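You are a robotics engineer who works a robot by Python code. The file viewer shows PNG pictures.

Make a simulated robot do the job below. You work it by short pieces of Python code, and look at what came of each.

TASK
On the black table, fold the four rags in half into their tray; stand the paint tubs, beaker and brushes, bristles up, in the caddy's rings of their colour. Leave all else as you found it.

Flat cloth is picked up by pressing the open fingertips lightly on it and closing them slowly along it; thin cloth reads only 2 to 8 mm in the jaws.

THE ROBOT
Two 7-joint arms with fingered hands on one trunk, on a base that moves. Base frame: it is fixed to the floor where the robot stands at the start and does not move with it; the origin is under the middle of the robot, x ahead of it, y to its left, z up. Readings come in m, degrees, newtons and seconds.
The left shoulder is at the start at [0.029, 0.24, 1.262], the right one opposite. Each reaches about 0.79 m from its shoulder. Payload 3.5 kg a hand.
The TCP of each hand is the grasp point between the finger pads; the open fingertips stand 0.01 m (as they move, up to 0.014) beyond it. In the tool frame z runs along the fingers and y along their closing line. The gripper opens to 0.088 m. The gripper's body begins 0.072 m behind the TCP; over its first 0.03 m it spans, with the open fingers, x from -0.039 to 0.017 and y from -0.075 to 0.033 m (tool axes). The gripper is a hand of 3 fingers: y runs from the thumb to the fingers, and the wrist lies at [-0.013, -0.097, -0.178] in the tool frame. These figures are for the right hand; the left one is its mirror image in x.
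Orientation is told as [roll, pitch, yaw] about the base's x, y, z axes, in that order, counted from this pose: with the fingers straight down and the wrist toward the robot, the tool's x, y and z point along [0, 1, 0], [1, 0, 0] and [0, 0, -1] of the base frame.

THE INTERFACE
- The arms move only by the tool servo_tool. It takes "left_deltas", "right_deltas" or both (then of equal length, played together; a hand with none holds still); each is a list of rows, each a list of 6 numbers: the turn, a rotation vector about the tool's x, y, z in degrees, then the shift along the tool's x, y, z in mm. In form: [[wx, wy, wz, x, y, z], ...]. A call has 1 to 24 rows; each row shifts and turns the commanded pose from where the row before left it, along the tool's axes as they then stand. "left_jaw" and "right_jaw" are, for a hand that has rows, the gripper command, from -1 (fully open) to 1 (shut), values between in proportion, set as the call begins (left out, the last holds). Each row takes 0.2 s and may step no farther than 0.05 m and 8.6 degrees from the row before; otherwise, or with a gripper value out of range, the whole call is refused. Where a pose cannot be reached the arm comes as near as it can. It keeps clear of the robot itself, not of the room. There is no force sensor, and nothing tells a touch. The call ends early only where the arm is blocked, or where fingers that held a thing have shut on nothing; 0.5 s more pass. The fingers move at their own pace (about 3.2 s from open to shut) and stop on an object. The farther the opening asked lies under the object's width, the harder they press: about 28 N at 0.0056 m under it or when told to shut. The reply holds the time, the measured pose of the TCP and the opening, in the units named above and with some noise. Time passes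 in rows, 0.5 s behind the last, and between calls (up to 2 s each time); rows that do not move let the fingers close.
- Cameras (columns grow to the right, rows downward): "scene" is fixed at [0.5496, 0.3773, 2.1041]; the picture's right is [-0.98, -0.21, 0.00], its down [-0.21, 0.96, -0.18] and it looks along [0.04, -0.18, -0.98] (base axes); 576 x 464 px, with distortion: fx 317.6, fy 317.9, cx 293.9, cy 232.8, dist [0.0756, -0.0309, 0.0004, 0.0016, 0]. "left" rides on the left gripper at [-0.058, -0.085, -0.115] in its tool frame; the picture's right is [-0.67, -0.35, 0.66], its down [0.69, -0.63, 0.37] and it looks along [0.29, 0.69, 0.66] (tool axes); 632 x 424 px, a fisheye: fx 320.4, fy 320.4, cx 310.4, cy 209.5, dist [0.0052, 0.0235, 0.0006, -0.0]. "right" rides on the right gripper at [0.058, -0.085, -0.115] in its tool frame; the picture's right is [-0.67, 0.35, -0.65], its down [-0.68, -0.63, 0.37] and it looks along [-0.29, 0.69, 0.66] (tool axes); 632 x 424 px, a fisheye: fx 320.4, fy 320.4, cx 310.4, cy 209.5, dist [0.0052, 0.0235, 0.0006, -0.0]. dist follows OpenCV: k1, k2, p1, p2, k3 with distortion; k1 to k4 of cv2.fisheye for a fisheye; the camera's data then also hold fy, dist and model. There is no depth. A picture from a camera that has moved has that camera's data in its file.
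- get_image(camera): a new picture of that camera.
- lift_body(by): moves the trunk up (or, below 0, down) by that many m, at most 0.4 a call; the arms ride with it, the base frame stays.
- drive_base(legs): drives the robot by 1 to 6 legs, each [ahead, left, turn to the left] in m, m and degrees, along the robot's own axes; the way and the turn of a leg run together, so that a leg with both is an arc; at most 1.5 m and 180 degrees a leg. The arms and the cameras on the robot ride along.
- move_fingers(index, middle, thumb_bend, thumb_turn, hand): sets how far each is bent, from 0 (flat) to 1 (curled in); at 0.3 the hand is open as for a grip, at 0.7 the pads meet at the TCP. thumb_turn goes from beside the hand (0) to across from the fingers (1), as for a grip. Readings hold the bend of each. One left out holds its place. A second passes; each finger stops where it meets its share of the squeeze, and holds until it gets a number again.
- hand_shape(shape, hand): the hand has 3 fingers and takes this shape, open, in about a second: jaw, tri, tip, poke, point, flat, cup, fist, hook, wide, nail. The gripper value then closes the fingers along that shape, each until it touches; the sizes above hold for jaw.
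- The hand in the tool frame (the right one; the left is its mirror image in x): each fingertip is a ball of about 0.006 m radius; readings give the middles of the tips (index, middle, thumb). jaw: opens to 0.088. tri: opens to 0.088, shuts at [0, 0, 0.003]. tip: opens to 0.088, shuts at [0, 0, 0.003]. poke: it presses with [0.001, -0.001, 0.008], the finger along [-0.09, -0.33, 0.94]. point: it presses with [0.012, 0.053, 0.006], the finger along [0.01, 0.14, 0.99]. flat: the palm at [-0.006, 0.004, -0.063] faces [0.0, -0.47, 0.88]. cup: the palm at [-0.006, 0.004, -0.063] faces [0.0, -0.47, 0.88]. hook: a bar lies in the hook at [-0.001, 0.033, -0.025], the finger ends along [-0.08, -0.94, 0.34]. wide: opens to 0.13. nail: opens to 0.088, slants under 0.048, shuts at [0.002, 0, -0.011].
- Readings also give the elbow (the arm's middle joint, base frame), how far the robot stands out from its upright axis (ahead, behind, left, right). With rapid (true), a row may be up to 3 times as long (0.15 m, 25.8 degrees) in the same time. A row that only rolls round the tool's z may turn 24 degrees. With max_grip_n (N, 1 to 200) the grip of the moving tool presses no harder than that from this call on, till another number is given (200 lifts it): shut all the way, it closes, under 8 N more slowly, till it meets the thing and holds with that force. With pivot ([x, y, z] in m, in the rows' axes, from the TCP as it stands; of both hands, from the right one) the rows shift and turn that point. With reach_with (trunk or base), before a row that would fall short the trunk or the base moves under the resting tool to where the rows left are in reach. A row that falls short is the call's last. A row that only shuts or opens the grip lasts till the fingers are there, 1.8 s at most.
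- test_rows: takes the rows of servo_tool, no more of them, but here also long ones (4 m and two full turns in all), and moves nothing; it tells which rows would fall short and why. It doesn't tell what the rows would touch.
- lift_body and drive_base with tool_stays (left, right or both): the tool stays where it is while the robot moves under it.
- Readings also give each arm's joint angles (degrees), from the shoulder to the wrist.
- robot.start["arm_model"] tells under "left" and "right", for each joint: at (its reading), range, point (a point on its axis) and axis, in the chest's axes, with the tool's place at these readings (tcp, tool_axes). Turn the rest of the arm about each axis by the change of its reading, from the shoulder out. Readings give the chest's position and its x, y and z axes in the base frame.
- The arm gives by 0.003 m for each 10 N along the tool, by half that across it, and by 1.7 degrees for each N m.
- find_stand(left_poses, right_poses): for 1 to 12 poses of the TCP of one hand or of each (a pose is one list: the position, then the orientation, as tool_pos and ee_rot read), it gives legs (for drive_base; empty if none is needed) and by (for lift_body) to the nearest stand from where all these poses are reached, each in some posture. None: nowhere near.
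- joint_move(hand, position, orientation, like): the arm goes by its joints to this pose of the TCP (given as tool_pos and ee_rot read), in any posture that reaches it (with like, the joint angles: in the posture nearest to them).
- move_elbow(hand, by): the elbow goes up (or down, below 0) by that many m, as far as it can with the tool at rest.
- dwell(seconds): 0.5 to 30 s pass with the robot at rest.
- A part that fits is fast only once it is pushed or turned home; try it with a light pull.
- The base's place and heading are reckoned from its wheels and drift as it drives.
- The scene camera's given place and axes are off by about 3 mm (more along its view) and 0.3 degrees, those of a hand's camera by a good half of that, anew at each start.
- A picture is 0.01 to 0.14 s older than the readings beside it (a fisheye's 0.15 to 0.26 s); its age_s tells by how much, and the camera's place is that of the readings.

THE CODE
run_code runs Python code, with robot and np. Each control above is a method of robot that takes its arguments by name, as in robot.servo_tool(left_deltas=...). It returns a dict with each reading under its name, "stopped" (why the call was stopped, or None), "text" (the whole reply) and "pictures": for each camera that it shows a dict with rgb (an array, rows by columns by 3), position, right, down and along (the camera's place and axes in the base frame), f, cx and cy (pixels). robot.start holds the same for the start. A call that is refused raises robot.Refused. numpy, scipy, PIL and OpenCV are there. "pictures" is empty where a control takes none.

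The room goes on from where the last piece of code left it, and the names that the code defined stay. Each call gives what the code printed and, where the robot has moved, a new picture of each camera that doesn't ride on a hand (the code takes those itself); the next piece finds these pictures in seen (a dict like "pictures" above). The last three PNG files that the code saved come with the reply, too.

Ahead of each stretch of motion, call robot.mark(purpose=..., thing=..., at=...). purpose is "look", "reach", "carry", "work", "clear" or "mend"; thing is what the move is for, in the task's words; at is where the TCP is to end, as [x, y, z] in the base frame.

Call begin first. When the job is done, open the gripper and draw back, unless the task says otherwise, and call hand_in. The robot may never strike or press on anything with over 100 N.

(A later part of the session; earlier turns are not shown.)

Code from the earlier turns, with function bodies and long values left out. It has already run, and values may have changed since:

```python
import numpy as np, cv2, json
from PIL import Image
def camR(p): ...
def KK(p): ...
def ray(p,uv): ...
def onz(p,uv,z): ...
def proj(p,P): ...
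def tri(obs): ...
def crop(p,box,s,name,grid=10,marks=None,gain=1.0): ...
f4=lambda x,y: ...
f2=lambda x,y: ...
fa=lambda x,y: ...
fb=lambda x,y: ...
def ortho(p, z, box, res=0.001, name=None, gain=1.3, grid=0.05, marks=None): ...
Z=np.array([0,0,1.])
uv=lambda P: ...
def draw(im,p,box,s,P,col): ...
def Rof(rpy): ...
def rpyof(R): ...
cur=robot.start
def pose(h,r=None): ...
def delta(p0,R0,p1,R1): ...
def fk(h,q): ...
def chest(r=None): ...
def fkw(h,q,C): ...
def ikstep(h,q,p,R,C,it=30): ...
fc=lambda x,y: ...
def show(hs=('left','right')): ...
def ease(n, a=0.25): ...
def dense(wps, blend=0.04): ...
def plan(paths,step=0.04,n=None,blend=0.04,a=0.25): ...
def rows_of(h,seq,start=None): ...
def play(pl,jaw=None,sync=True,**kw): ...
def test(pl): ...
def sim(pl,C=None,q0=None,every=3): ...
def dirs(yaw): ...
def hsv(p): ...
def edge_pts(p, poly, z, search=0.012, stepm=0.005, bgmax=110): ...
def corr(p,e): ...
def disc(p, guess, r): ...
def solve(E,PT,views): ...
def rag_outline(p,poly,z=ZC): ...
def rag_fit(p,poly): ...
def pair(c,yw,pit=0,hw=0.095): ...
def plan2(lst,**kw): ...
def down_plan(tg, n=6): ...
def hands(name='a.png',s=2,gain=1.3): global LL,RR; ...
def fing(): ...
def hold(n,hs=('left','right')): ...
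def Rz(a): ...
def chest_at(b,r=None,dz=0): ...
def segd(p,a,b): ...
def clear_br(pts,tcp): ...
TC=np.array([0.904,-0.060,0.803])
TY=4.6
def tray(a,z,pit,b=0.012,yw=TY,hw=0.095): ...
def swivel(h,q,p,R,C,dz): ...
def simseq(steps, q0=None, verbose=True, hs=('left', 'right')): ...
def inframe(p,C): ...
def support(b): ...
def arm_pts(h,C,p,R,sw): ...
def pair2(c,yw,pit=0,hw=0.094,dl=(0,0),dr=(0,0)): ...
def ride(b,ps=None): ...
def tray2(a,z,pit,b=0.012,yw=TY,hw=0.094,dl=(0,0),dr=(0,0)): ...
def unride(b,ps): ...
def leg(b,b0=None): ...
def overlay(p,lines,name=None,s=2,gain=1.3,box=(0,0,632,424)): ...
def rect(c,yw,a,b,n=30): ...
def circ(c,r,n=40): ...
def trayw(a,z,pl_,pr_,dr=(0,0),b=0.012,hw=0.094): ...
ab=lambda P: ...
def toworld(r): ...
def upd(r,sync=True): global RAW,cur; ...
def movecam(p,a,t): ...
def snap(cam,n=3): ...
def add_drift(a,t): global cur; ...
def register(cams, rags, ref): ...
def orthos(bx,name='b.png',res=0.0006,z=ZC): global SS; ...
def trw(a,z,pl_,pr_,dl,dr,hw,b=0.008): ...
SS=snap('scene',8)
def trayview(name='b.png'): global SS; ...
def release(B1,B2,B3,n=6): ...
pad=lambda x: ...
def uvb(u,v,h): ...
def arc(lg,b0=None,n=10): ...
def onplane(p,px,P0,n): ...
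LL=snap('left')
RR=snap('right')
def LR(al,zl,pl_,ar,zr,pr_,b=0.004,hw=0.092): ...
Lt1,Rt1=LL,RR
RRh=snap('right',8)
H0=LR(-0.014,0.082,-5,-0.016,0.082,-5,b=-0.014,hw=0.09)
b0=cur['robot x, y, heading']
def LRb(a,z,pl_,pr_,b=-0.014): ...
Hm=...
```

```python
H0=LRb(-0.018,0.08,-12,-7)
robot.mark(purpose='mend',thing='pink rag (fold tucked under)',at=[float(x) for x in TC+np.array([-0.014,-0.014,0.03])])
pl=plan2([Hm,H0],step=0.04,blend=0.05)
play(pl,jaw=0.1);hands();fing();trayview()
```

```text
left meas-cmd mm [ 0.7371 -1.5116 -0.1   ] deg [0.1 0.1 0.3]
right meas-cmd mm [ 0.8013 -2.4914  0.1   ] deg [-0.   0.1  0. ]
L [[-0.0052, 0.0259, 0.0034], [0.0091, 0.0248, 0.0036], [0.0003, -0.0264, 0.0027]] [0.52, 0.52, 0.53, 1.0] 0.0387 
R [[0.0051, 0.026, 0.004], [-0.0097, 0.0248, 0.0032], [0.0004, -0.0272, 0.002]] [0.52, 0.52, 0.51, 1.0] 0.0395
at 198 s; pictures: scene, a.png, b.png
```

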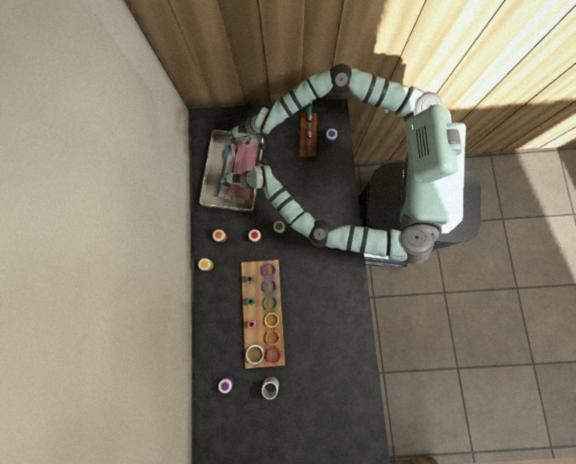

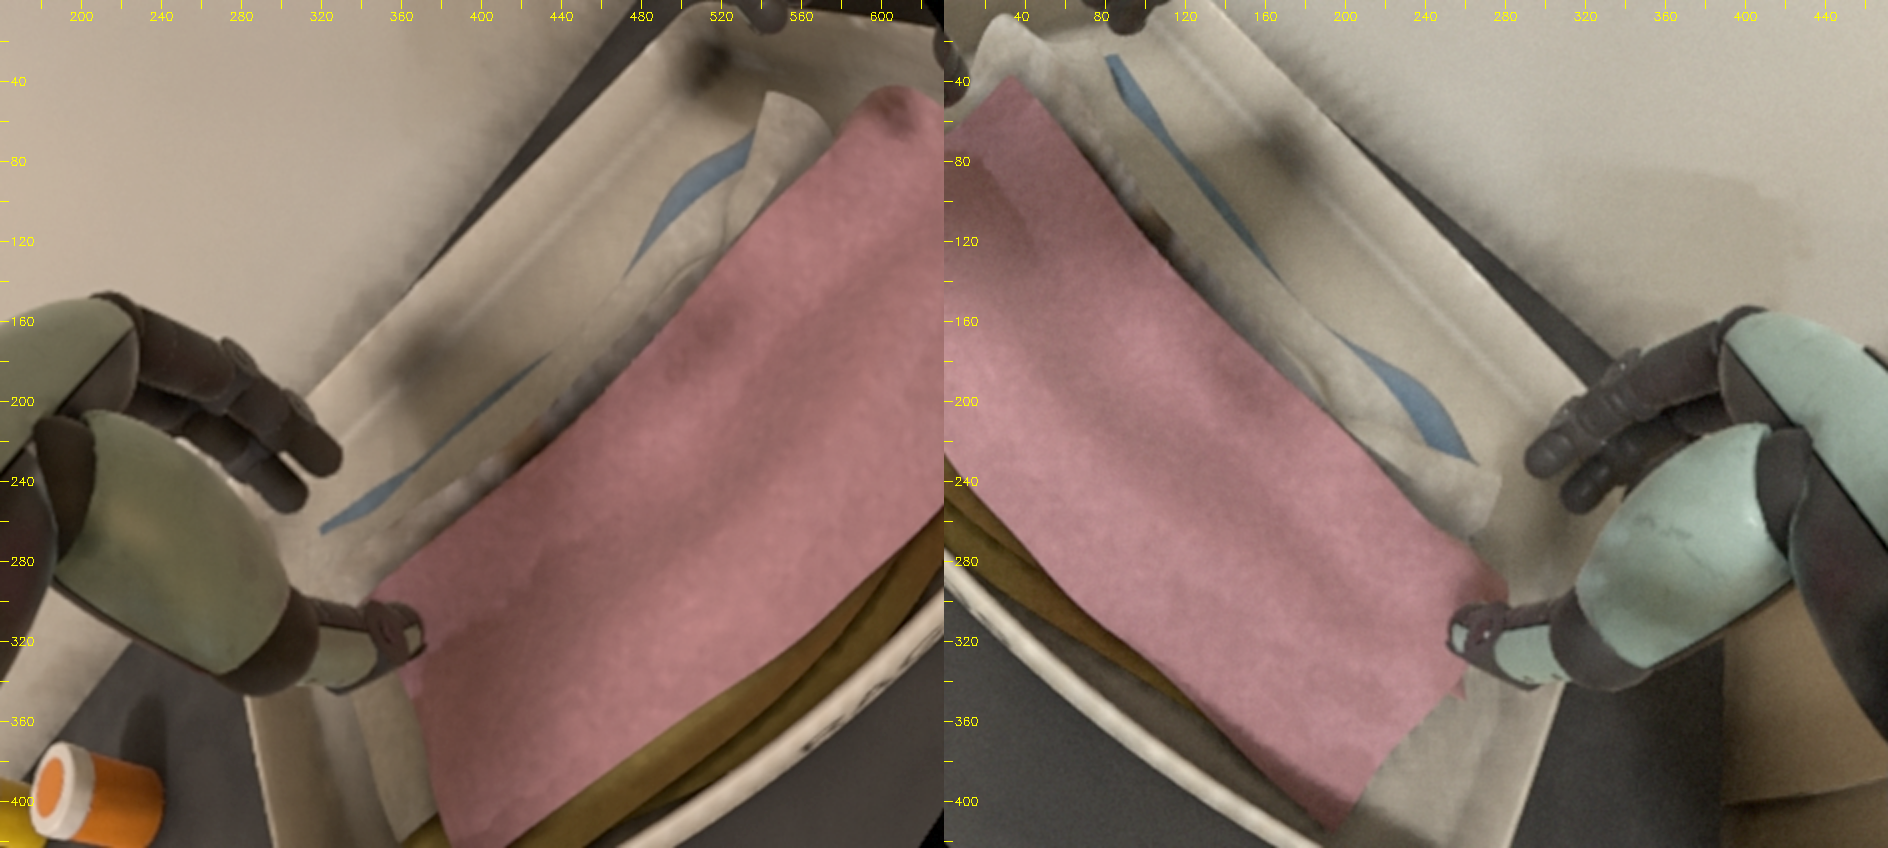

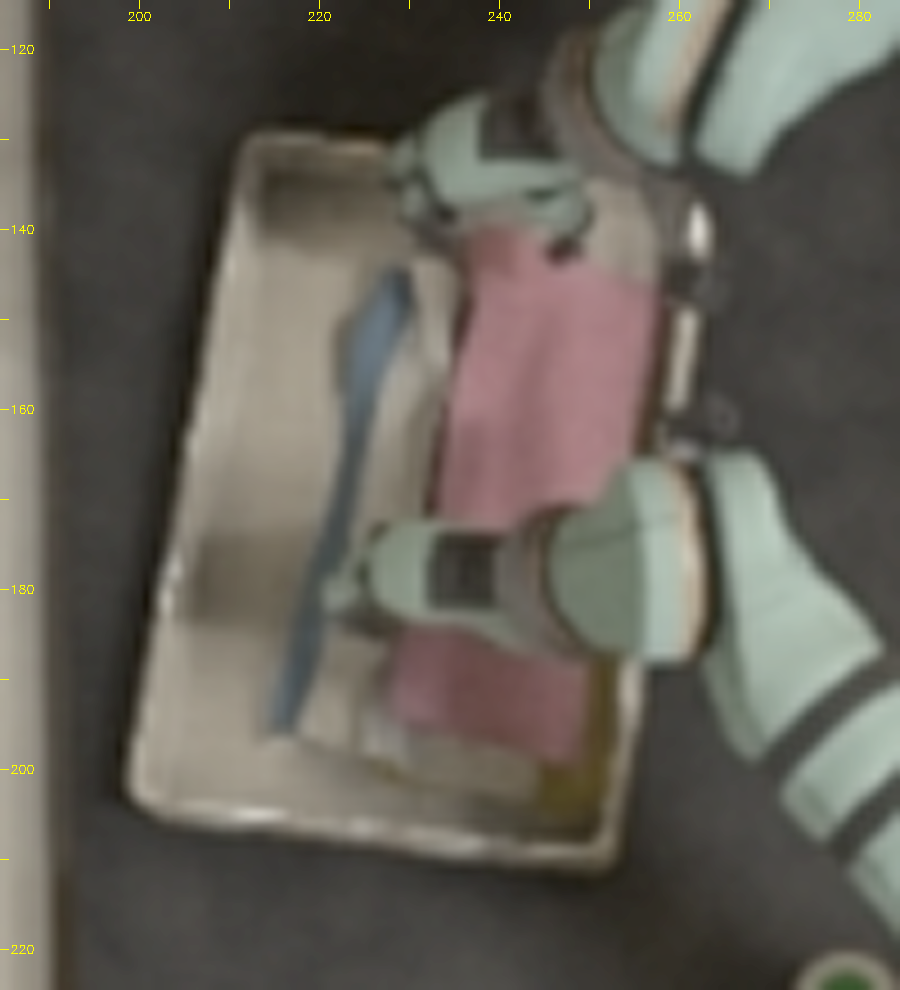

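```python
LL=snap('left',6);RR=snap('right',6)
def pinkmask(p):
    h=cv2.GaussianBlur(p['rgb'].astype(np.float32),(0,0),0.7);r,g,b=h[...,0],h[...,1],h[...,2]
    return ((r-g)/(r+1)>0.2)&((g-b)/(r+1)<0.07)
eT,fT=dirs(TY)
ims=[]
for bb in (0.085,0.06,0.0,-0.08,-0.105):
    A,Zz=np.meshgrid(np.arange(-0.1,0.05,0.0004),np.arange(0.07,0,-0.0004))
    P=TC+A.reshape(-1,1)*eT+bb*fT+Zz.reshape(-1,1)*Z
    out=np.zeros(A.shape+(3,),np.float32)
    for k,(p,col) in enumerate([(LL,(80,0,0)),(RR,(0,80,0)),(Rt1,(0,0,80)),(SS,(90,90,90)),(Lt1,(50,0,60))]):
        m=pinkmask(p).astype(np.float32);q=proj(p,P).astype(np.float32).reshape(A.shape+(2,))
        out+=cv2.remap(m,q[...,0],q[...,1],cv2.INTER_LINEAR)[...,None]*np.array(col)
    im=np.ascontiguousarray(np.clip(out,0,255).astype(np.uint8))
    for a in np.arange(-0.1,0.05,0.01): x=int((a+0.1)/0.0004);cv2.line(im,(x,0),(x,175),(255,255,0) if abs(a)<1e-6 else (60,60,60),1)
    for z in np.arange(0,0.07,0.01): y=int((0.07-z)/0.0004);cv2.line(im,(0,y),(375,y),(255,255,0) if abs(z-0.03)<1e-6 else (60,60,60),1)
    cv2.putText(im,'b=%.3f'%bb,(5,15),0,.5,(255,255,255),1);ims.append(im)
ims.append(ims[0]*0)
Image.fromarray(cv2.resize(np.vstack([np.hstack(ims[:2]),np.hstack(ims[2:4]),np.hstack(ims[4:])]),None,fx=2,fy=2)).save('b.png')
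for nm,obs in dict(whiteR=[(LL,(544,45)),(RR,(278,238)),(Rt1,(211,270))],whiteL=[(RR,(30,6)),(Rt1,(36,111)),(Lt1,(379,87))],pinkL=[(RR,(34,37)),(Rt1,(39,135)),(Lt1,(399,82)),(LL,(345,298))],bit=[(RR,(261,349)),(Rt1,(202,346))]).items():
    X,e=tri(obs);print(nm,ab(X),np.round(e,4))
Image.fromarray(np.hstack([crop(LL,(300,20,632,320),3,None,gain=1.1,grid=10),crop(RR,(0,0,300,300),3,None,gain=1.0,grid=10)])).save('a.png')
```

```text
whiteR [[ 0.026 -0.106  0.044]] [0.0008 0.0004 0.0006]
whiteL [[0.01  0.126 0.042]] [0.0015 0.0011 0.0019]
pinkL [[0.003 0.104 0.032]] [0.0031 0.0019 0.0014 0.0052]
bit [[-0.033 -0.143  0.018]] [0.0001 0.0001]
at 198 s; pictures: b.png, a.png
```

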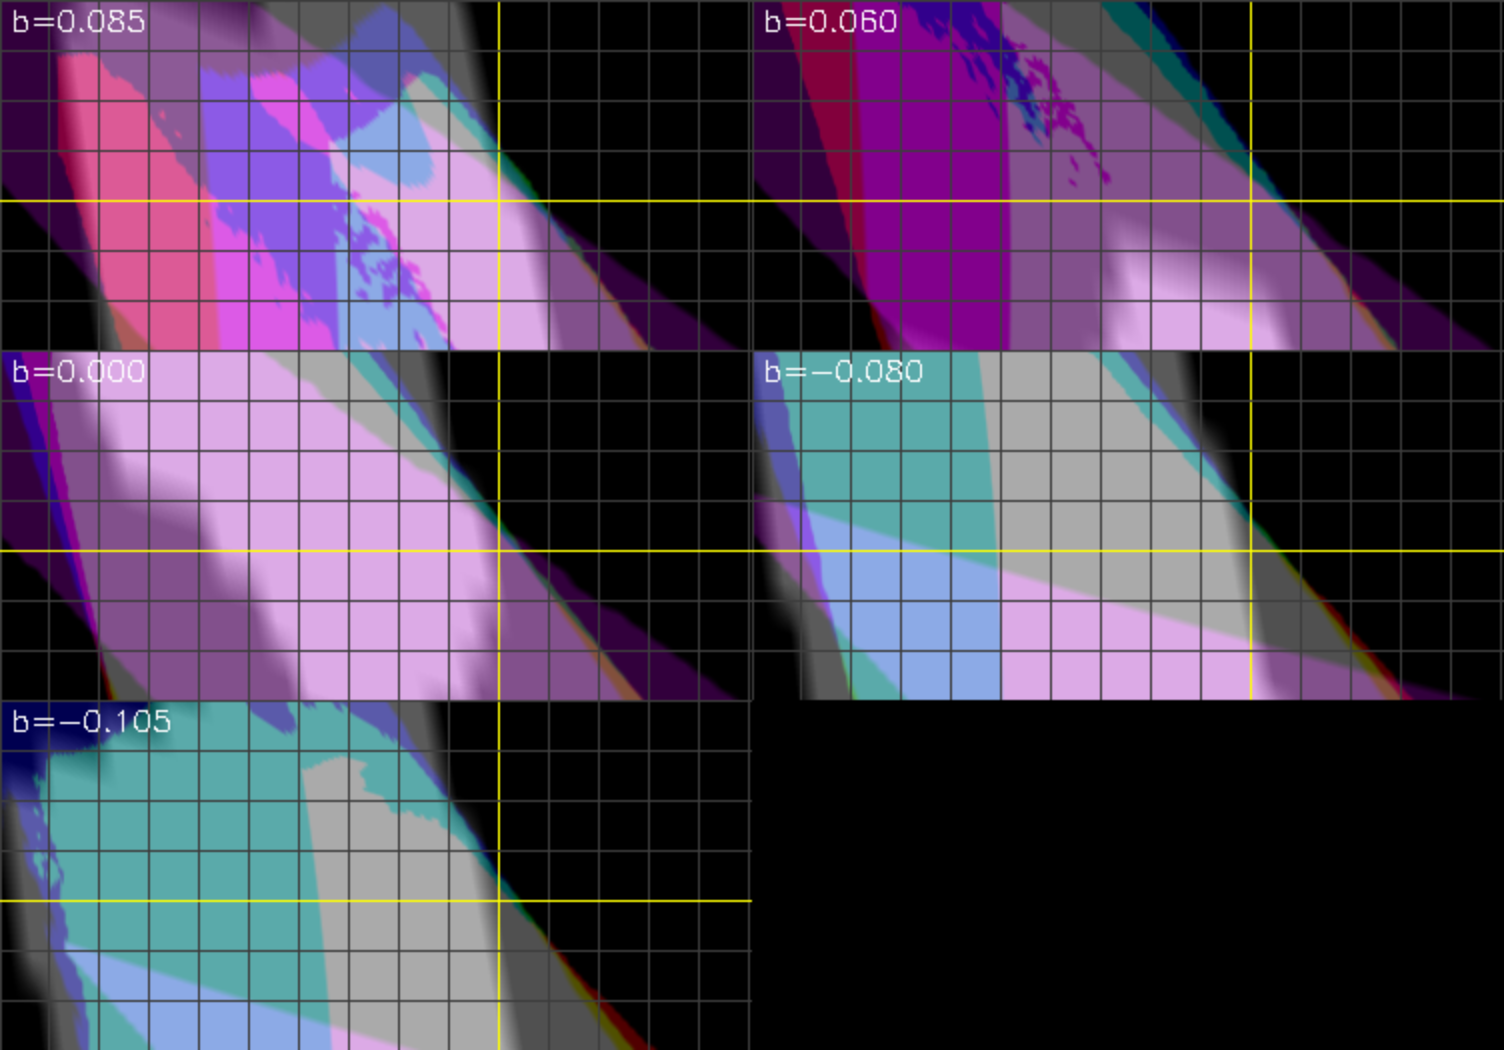

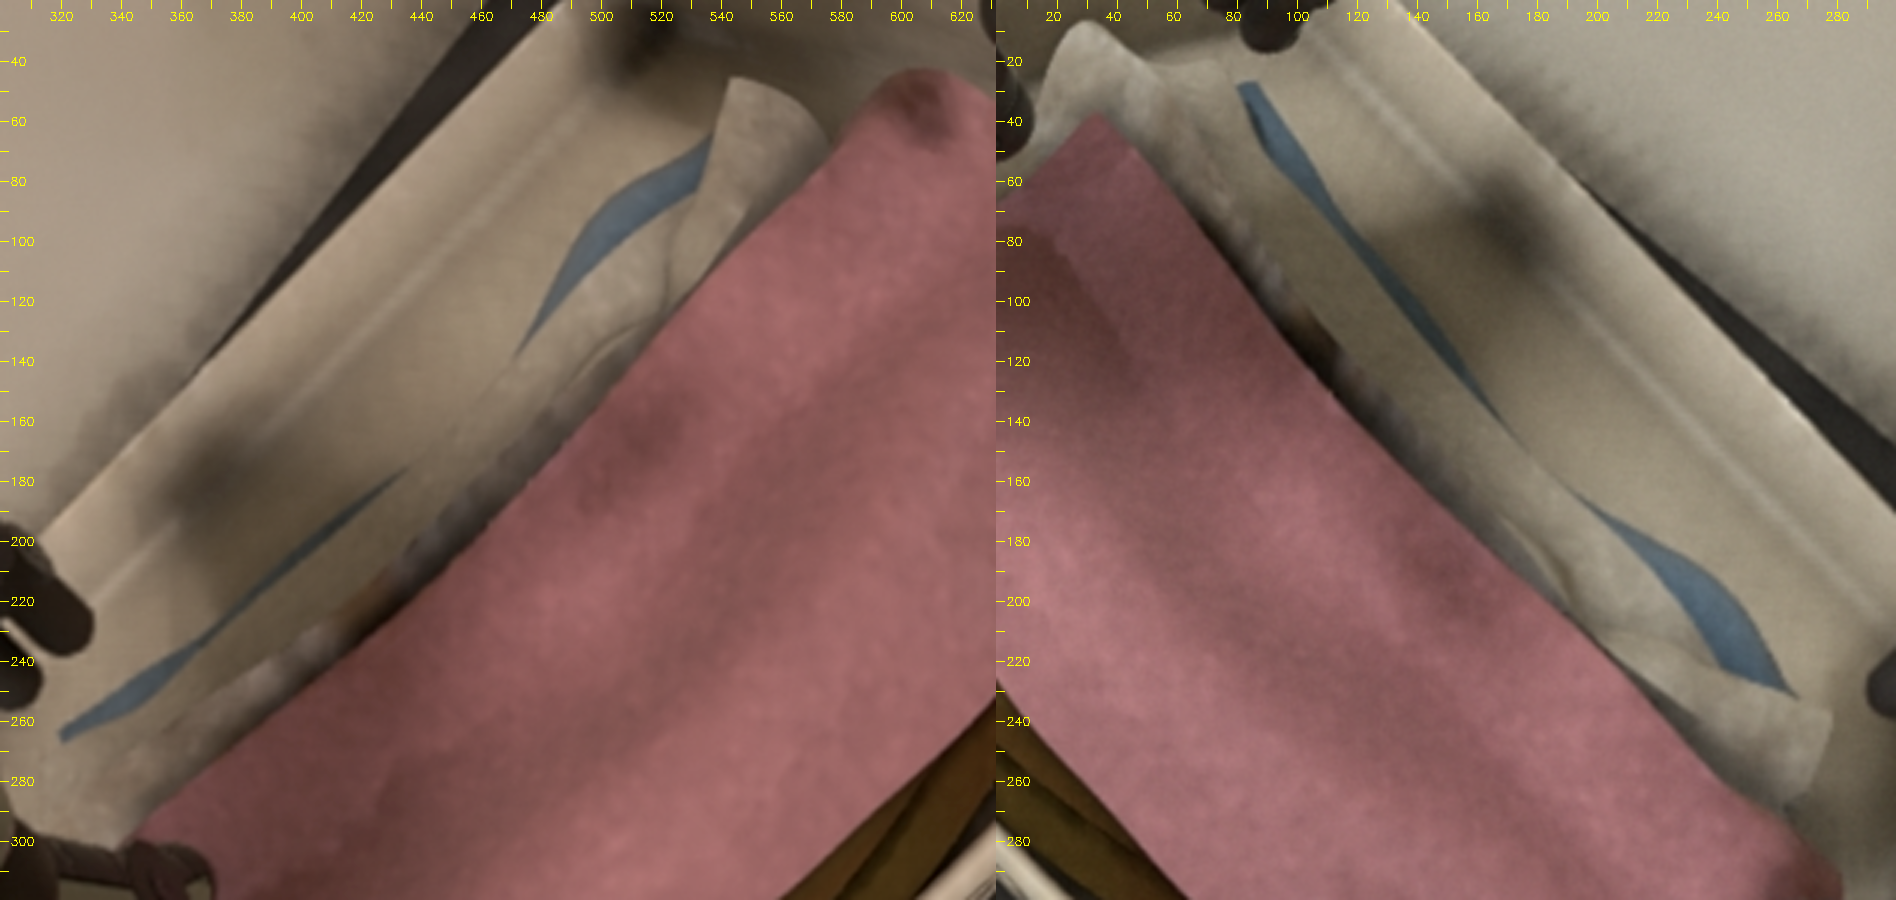

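```python
G={'left':(TC-0.023*eT+0.076*fT+0.028*Z,Rof([0,-9,TY])),'right':(TC-0.016*eT-0.108*fT+0.033*Z,Rof([0,-6,TY]))}
pl=down_plan(G,n=6);o=sim(pl,every=6)
play(pl,jaw=0.3);fing();hands()
```

```text
left 0 tcp [0.878 0.014 0.867] elb [0.503 0.165 1.022] v 0.012 q [ 90.  19. -57.  46.  53. -68.  70.] err 0.0000
left 5 tcp [0.875 0.014 0.831] elb [0.5   0.155 1.009] v 0.003 q [ 89.  17. -58.  42.  52. -64.  68.] err 0.0000
right 0 tcp [ 0.895 -0.166  0.869] elb [ 0.55  -0.334  1.128] v -0.479 q [ 110.   38. -112.   56.   92.  -42.   70.] err 0.0000
right 5 tcp [ 0.897 -0.169  0.836] elb [ 0.553 -0.328  1.106] v -0.474 q [ 106.   36. -112.   53.   91.  -39.   69.] err 0.0000
left meas-cmd mm [ 0.221  -1.1106  0.1   ] deg [-0.  -0.   0.1]
right meas-cmd mm [ 0.187  -1.1647  0.3   ] deg [ 0.  -0.2  0.1]
L [[-0.0057, 0.0207, 0.0028], [0.0091, 0.0209, 0.0028], [0.0006, -0.0233, 0.0022]] [0.56, 0.56, 0.56, 1.0] 0.0313 
R [[0.0059, 0.0207, 0.003], [-0.0088, 0.0217, 0.0025], [0.0005, -0.0221, 0.0018]] [0.56, 0.56, 0.54, 1.0] 0.0318
at 200 s; pictures: scene, a.png
```

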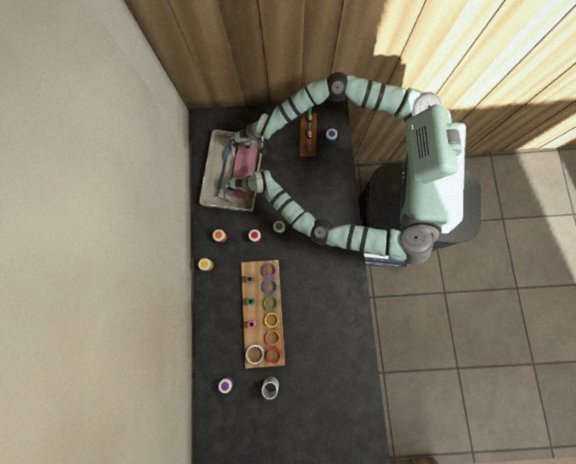

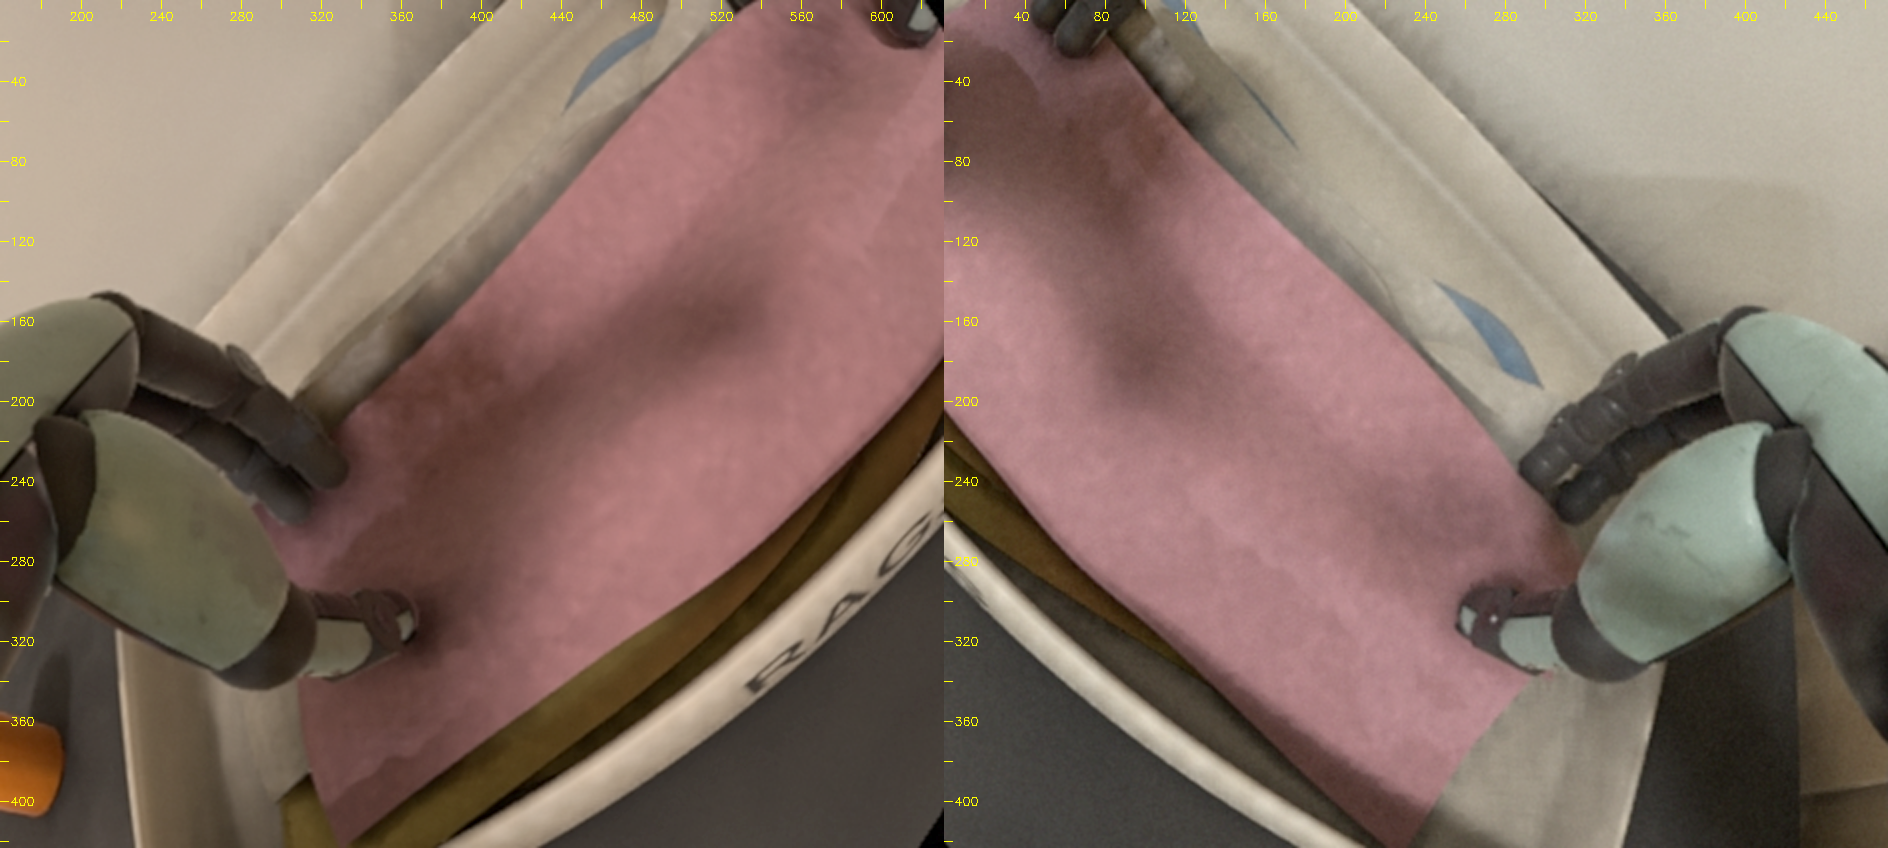

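```python
G={'left':(G['left'][0]-0.005*Z,G['left'][1]),'right':(G['right'][0]-0.006*Z,G['right'][1])}
play(down_plan(G,n=2))
play(hold(1),jaw=1,max_grip_n=17)
fing();hands()
```

```text
left meas-cmd mm [-0.079  -1.2106  0.6   ] deg [-0.  -0.   0.1]
right meas-cmd mm [-0.013  -1.4647  0.6   ] deg [ 0.  -0.2  0.1]
left meas-cmd mm [ 0.021  -1.2106  0.3   ] deg [-0.  -0.   0.1]
right meas-cmd mm [ 0.487  -1.6647  0.7   ] deg [ 0.  -0.2  0. ]
L [[-0.0057, 0.0019, 0.003], [0.0104, -0.0015, 0.0026], [0.0007, -0.0008, 0.0021]] [0.7, 0.72, 0.7, 1.0] 0.0 
R [[0.005, -0.0002, 0.0029], [-0.0079, 0.001, 0.0051], [0.0, -0.0115, 0.0024]] [0.71, 0.71, 0.68, 1.0] 0.0
at 209 s; pictures: scene, a.png
```

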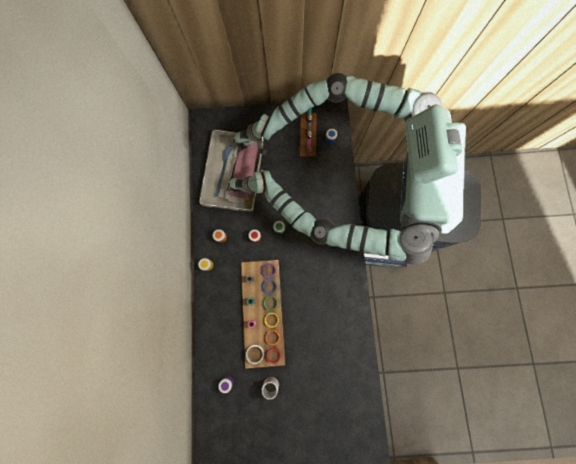

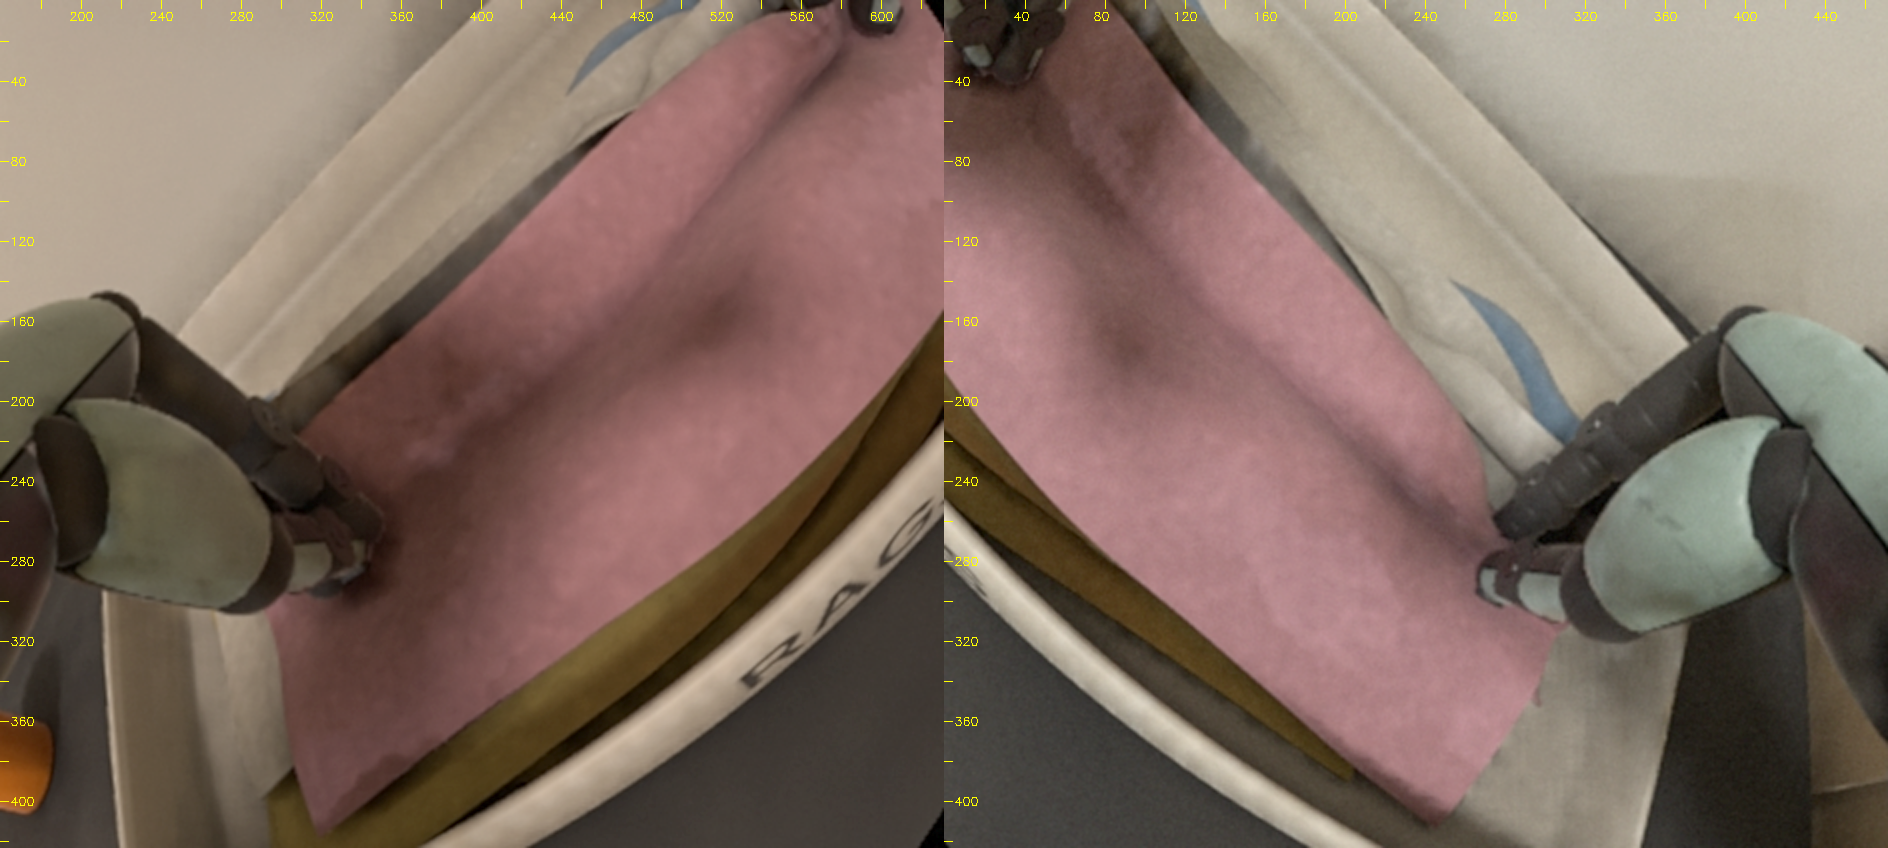

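```python
G2={h:(G[h][0]+0.036*Z-0.004*eT,G[h][1]) for h in G}
play(plan({h:[G2[h]] for h in G},step=0.012))
fing();hands()
```

```text
left meas-cmd mm [-0.0919 -0.7898  0.1   ] deg [-0.  -0.   0.1]
right meas-cmd mm [-0.4259 -1.5439  0.2   ] deg [ 0.  -0.2  0.1]
L [[-0.0059, 0.0041, 0.0039], [0.0103, 0.0025, 0.0033], [0.0012, -0.0027, 0.0019]] [0.68, 0.71, 0.7, 1.0] 0.0 
R [[0.005, -0.0002, 0.0029], [-0.0075, 0.002, 0.0044], [0.0, -0.0115, 0.0024]] [0.71, 0.71, 0.68, 1.0] 0.0
at 214 s; pictures: scene, a.png
```

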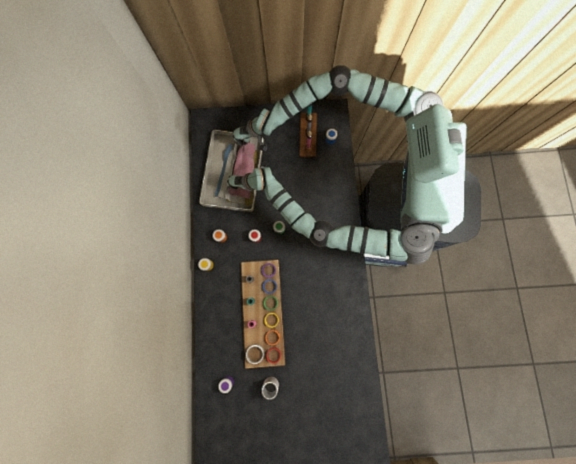

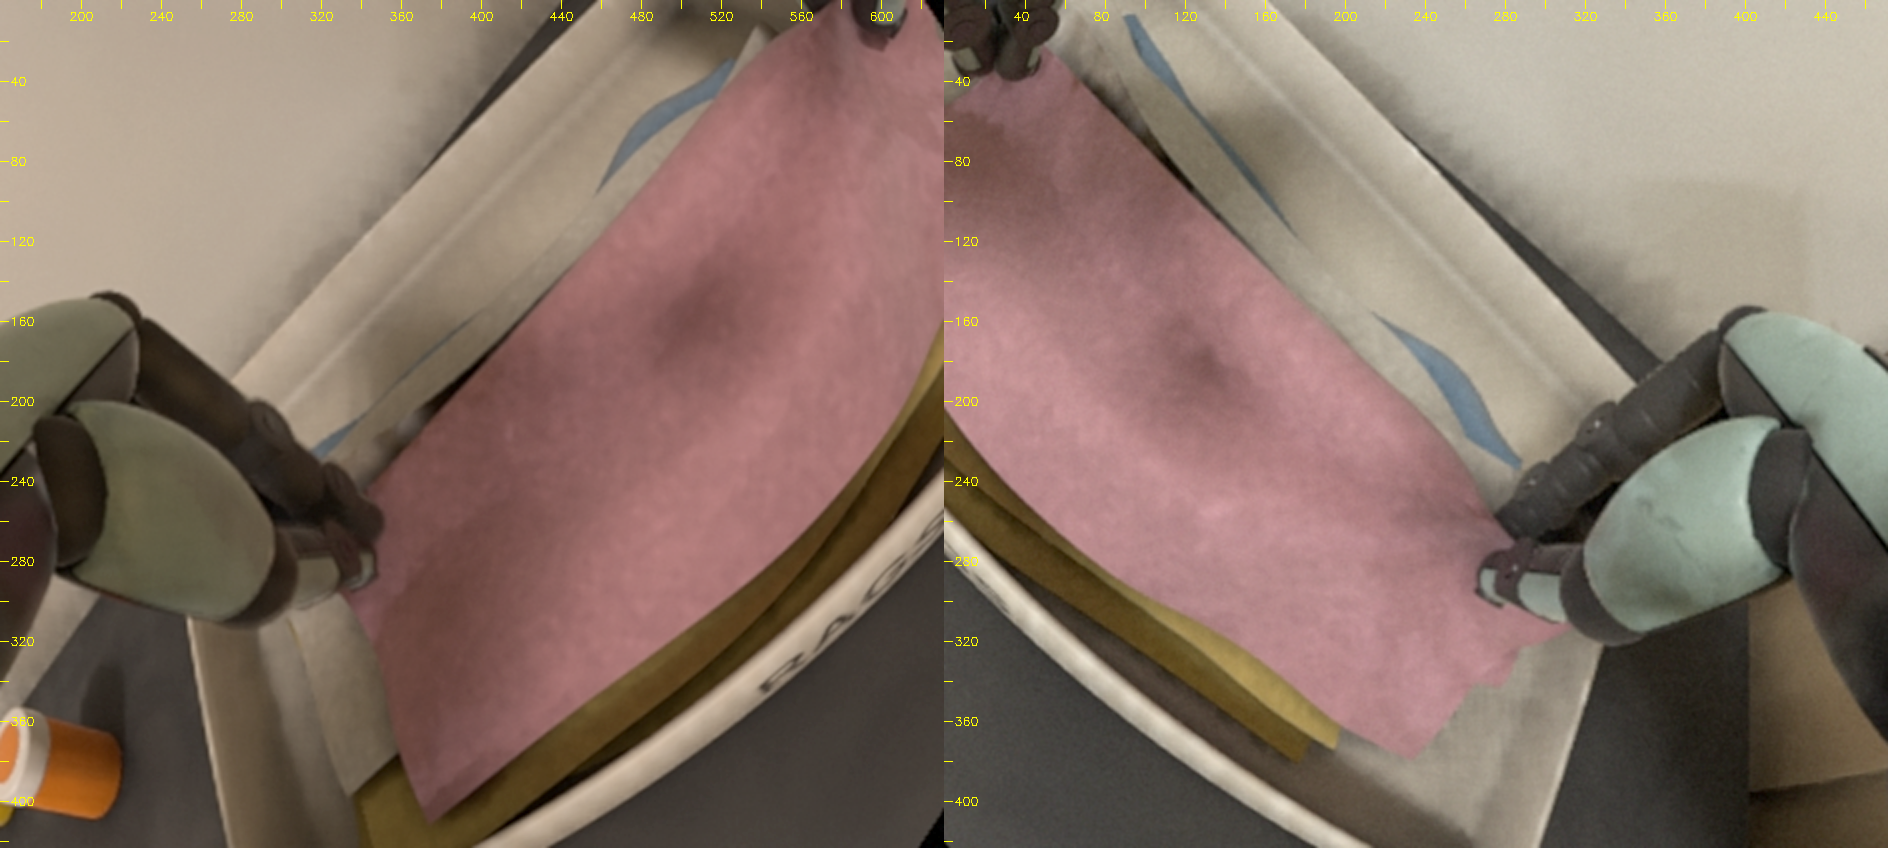

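```python
G3={'left':(TC-0.024*eT+0.074*fT+0.085*Z,Rof([0,-10,TY])),'right':(TC-0.04*eT-0.108*fT+0.115*Z,Rof([0,-6,TY]))}
play(plan({h:[G3[h]] for h in G3},n=7),jaw={'left':-0.1})
fing();hands();trayview()
```

```text
left meas-cmd mm [-0.5426 -0.4369  0.5   ] deg [0.2 0.1 0.2]
right meas-cmd mm [ 0.1097 -2.1399  0.9   ] deg [ 0.  -0.2  0.1]
L [[-0.005, 0.0311, 0.0044], [0.0087, 0.0301, 0.004], [-0.0002, -0.0306, 0.0011]] [0.47, 0.48, 0.49, 1.0] 0.0488 
R [[0.005, -0.0002, 0.0029], [-0.0075, 0.002, 0.0044], [0.0, -0.0115, 0.0024]] [0.71, 0.71, 0.68, 1.0] 0.0
at 217 s; pictures: scene, a.png, b.png
```

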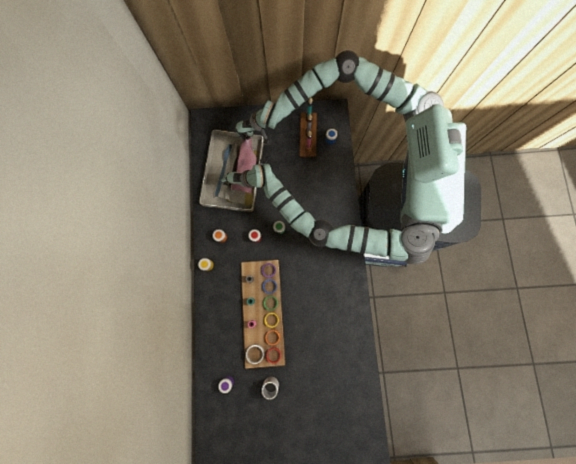

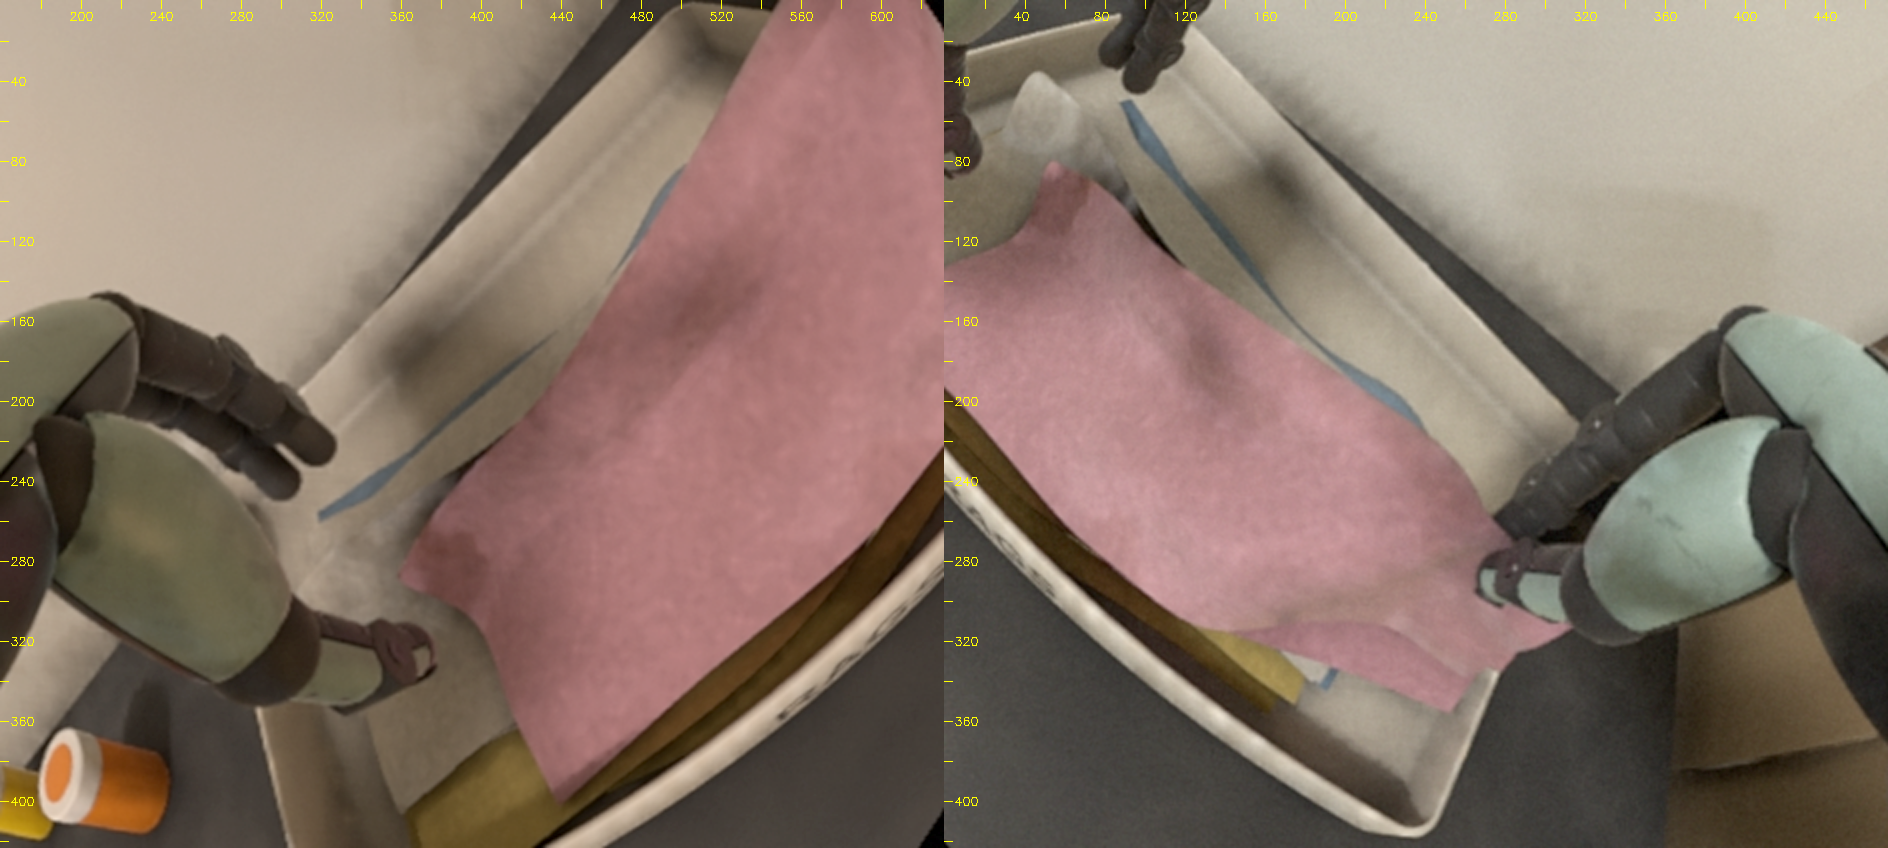

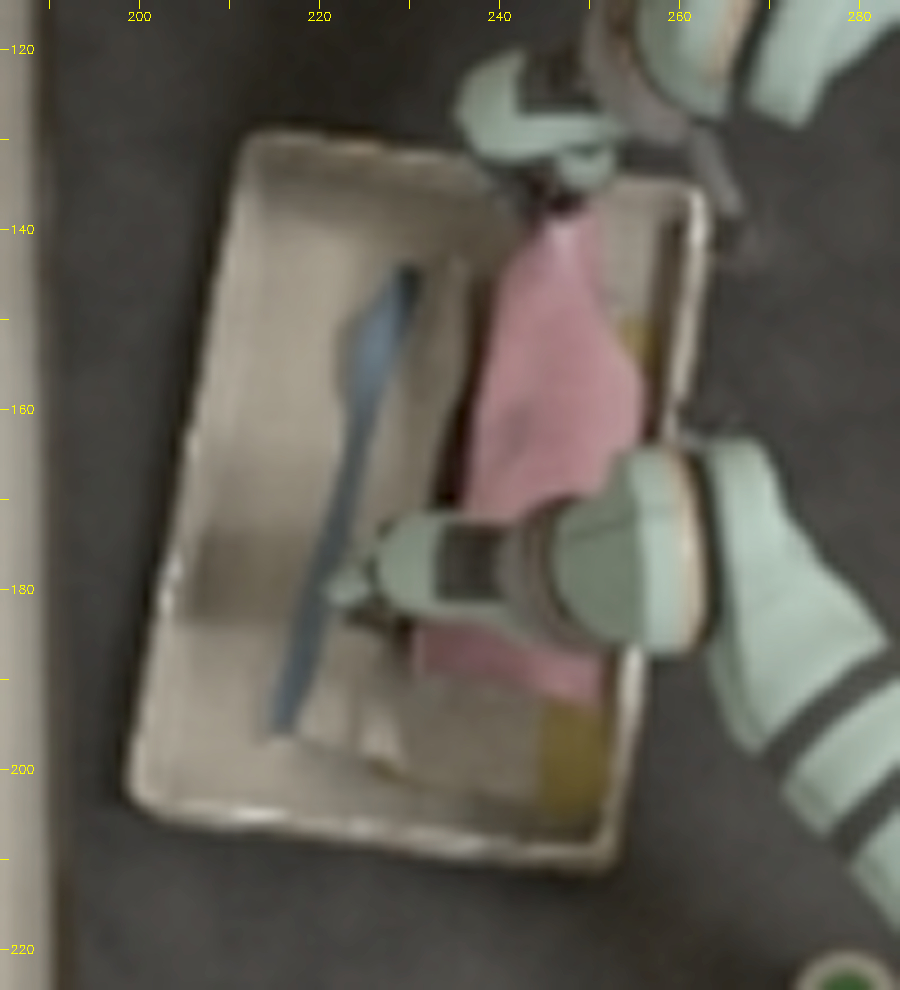

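```python
for nm,obs in dict(crestL=[(LL,(359,287)),(RR,(53,81))],crestL3=[(LL,(359,287)),(RR,(53,81)),(SS,(231,189.5))],foot=[(LL,(399,311)),(RR,(35,118))],nearL=[(LL,(439,400)),(SS,(250.5,192.5))],notch=[(LL,(420,210)),(RR,(118,133))]).items():
    X,e=tri(obs);print(nm,ab(X),np.round(e,4))
for px in [(372,262),(385,243),(400,226)]:
    for z in (0.03,0.035,0.04): print(px,ab(np.array(onz(LL,px,0.803+z)).reshape(-1,3)[0]),end=' ')
    print()
LL=snap('left',6);RR=snap('right',6)
Image.fromarray(np.hstack([crop(LL,(300,170,480,340),5,None,gain=1.2,grid=10),crop(RR,(0,20,180,190),5,None,gain=1.1,grid=10)])).save('a.png')
```

```text
crestL [[-0.01   0.084  0.04 ]] [0.0001 0.0001]
crestL3 [[-0.009  0.087  0.036]] [0.0021 0.0015 0.0036]
foot [[-0.028  0.076  0.019]] [0.0002 0.0002]
nearL [[-0.087  0.083  0.01 ]] [0.0018 0.0018]
notch [[0.018 0.028 0.022]] [0.0012 0.0012]
(372, 262) [[0.007 0.073 0.03 ]] (372, 262) [[0.003 0.071 0.035]] (372, 262) [[-0.002  0.069  0.04 ]] 
(385, 243) [[0.012 0.059 0.03 ]] (385, 243) [[0.007 0.057 0.035]] (385, 243) [[0.003 0.056 0.04 ]] 
(400, 226) [[0.014 0.044 0.03 ]] (400, 226) [[0.009 0.043 0.035]] (400, 226) [[0.005 0.042 0.04 ]]
at 217 s; pictures: a.png
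```

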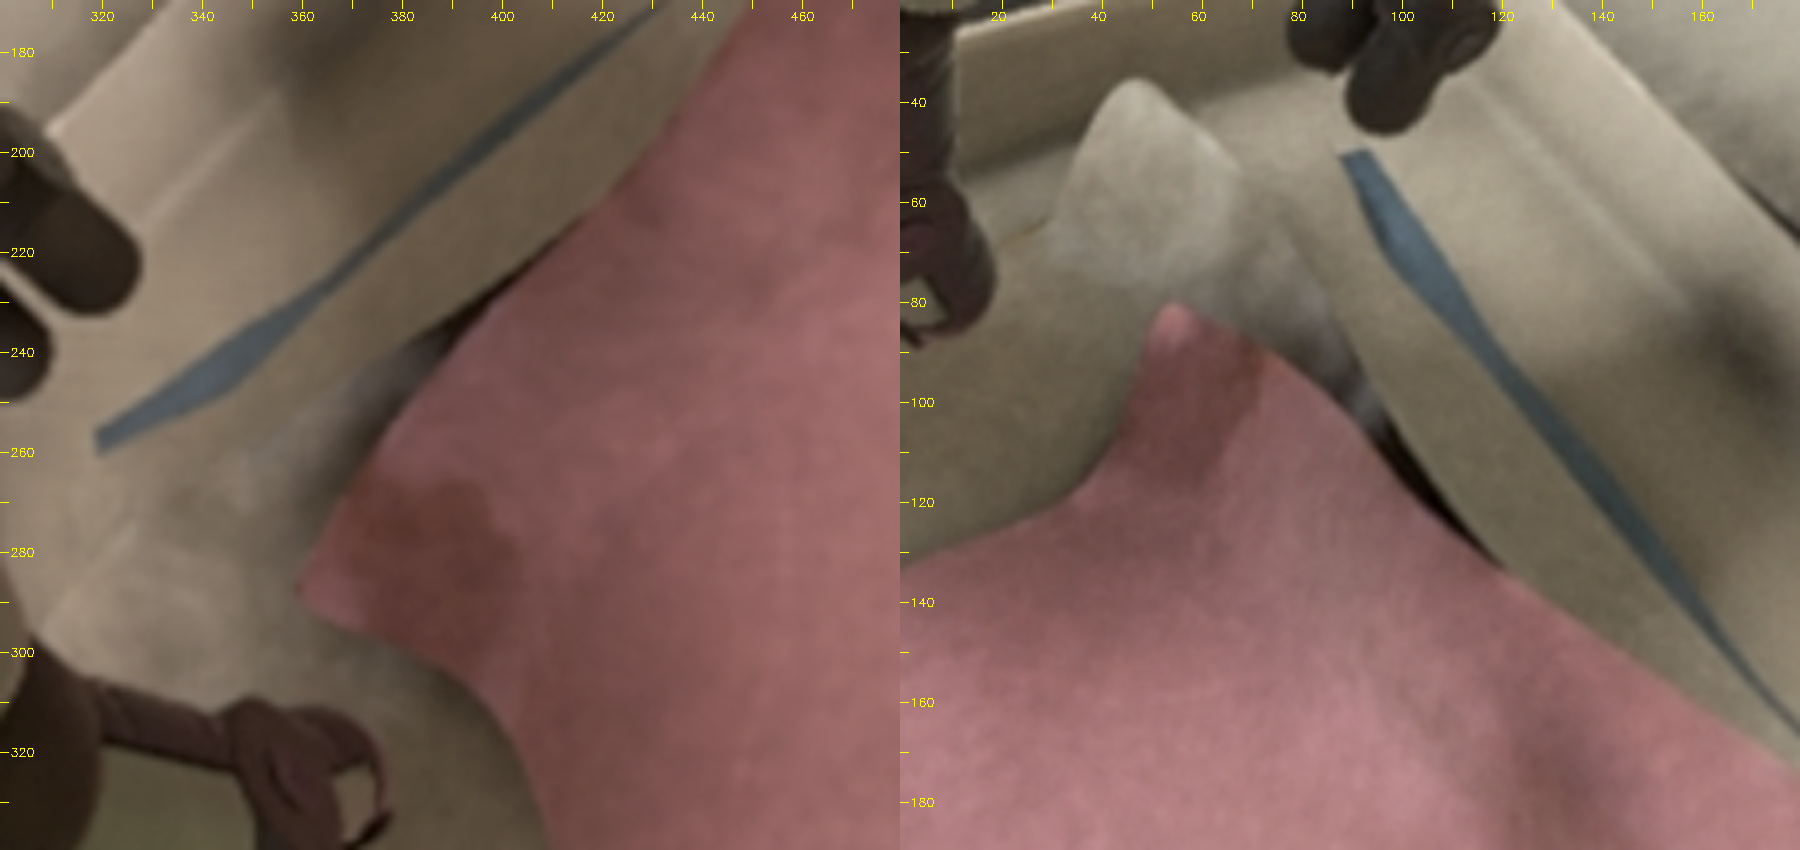

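```python
GL=(TC-0.016*eT+0.066*fT+0.028*Z,Rof([0,-8,TY+10]))
play(down_plan({'left':GL},n=6),jaw=0.22)
fing();hands()
```

```text
left meas-cmd mm [ 2.1416 -2.1042 -0.1   ] deg [ 0.1 -0.1 -0.2]
L [[-0.0053, 0.0232, 0.0045], [0.0088, 0.0227, 0.0034], [0.0004, -0.0244, 0.0018]] [0.54, 0.54, 0.54, 1.0] 0.0335 
R [[0.005, -0.0002, 0.0029], [-0.0075, 0.002, 0.0044], [0.0, -0.0115, 0.0024]] [0.71, 0.71, 0.68, 1.0] 0.0
at 219 s; pictures: scene, a.png
```

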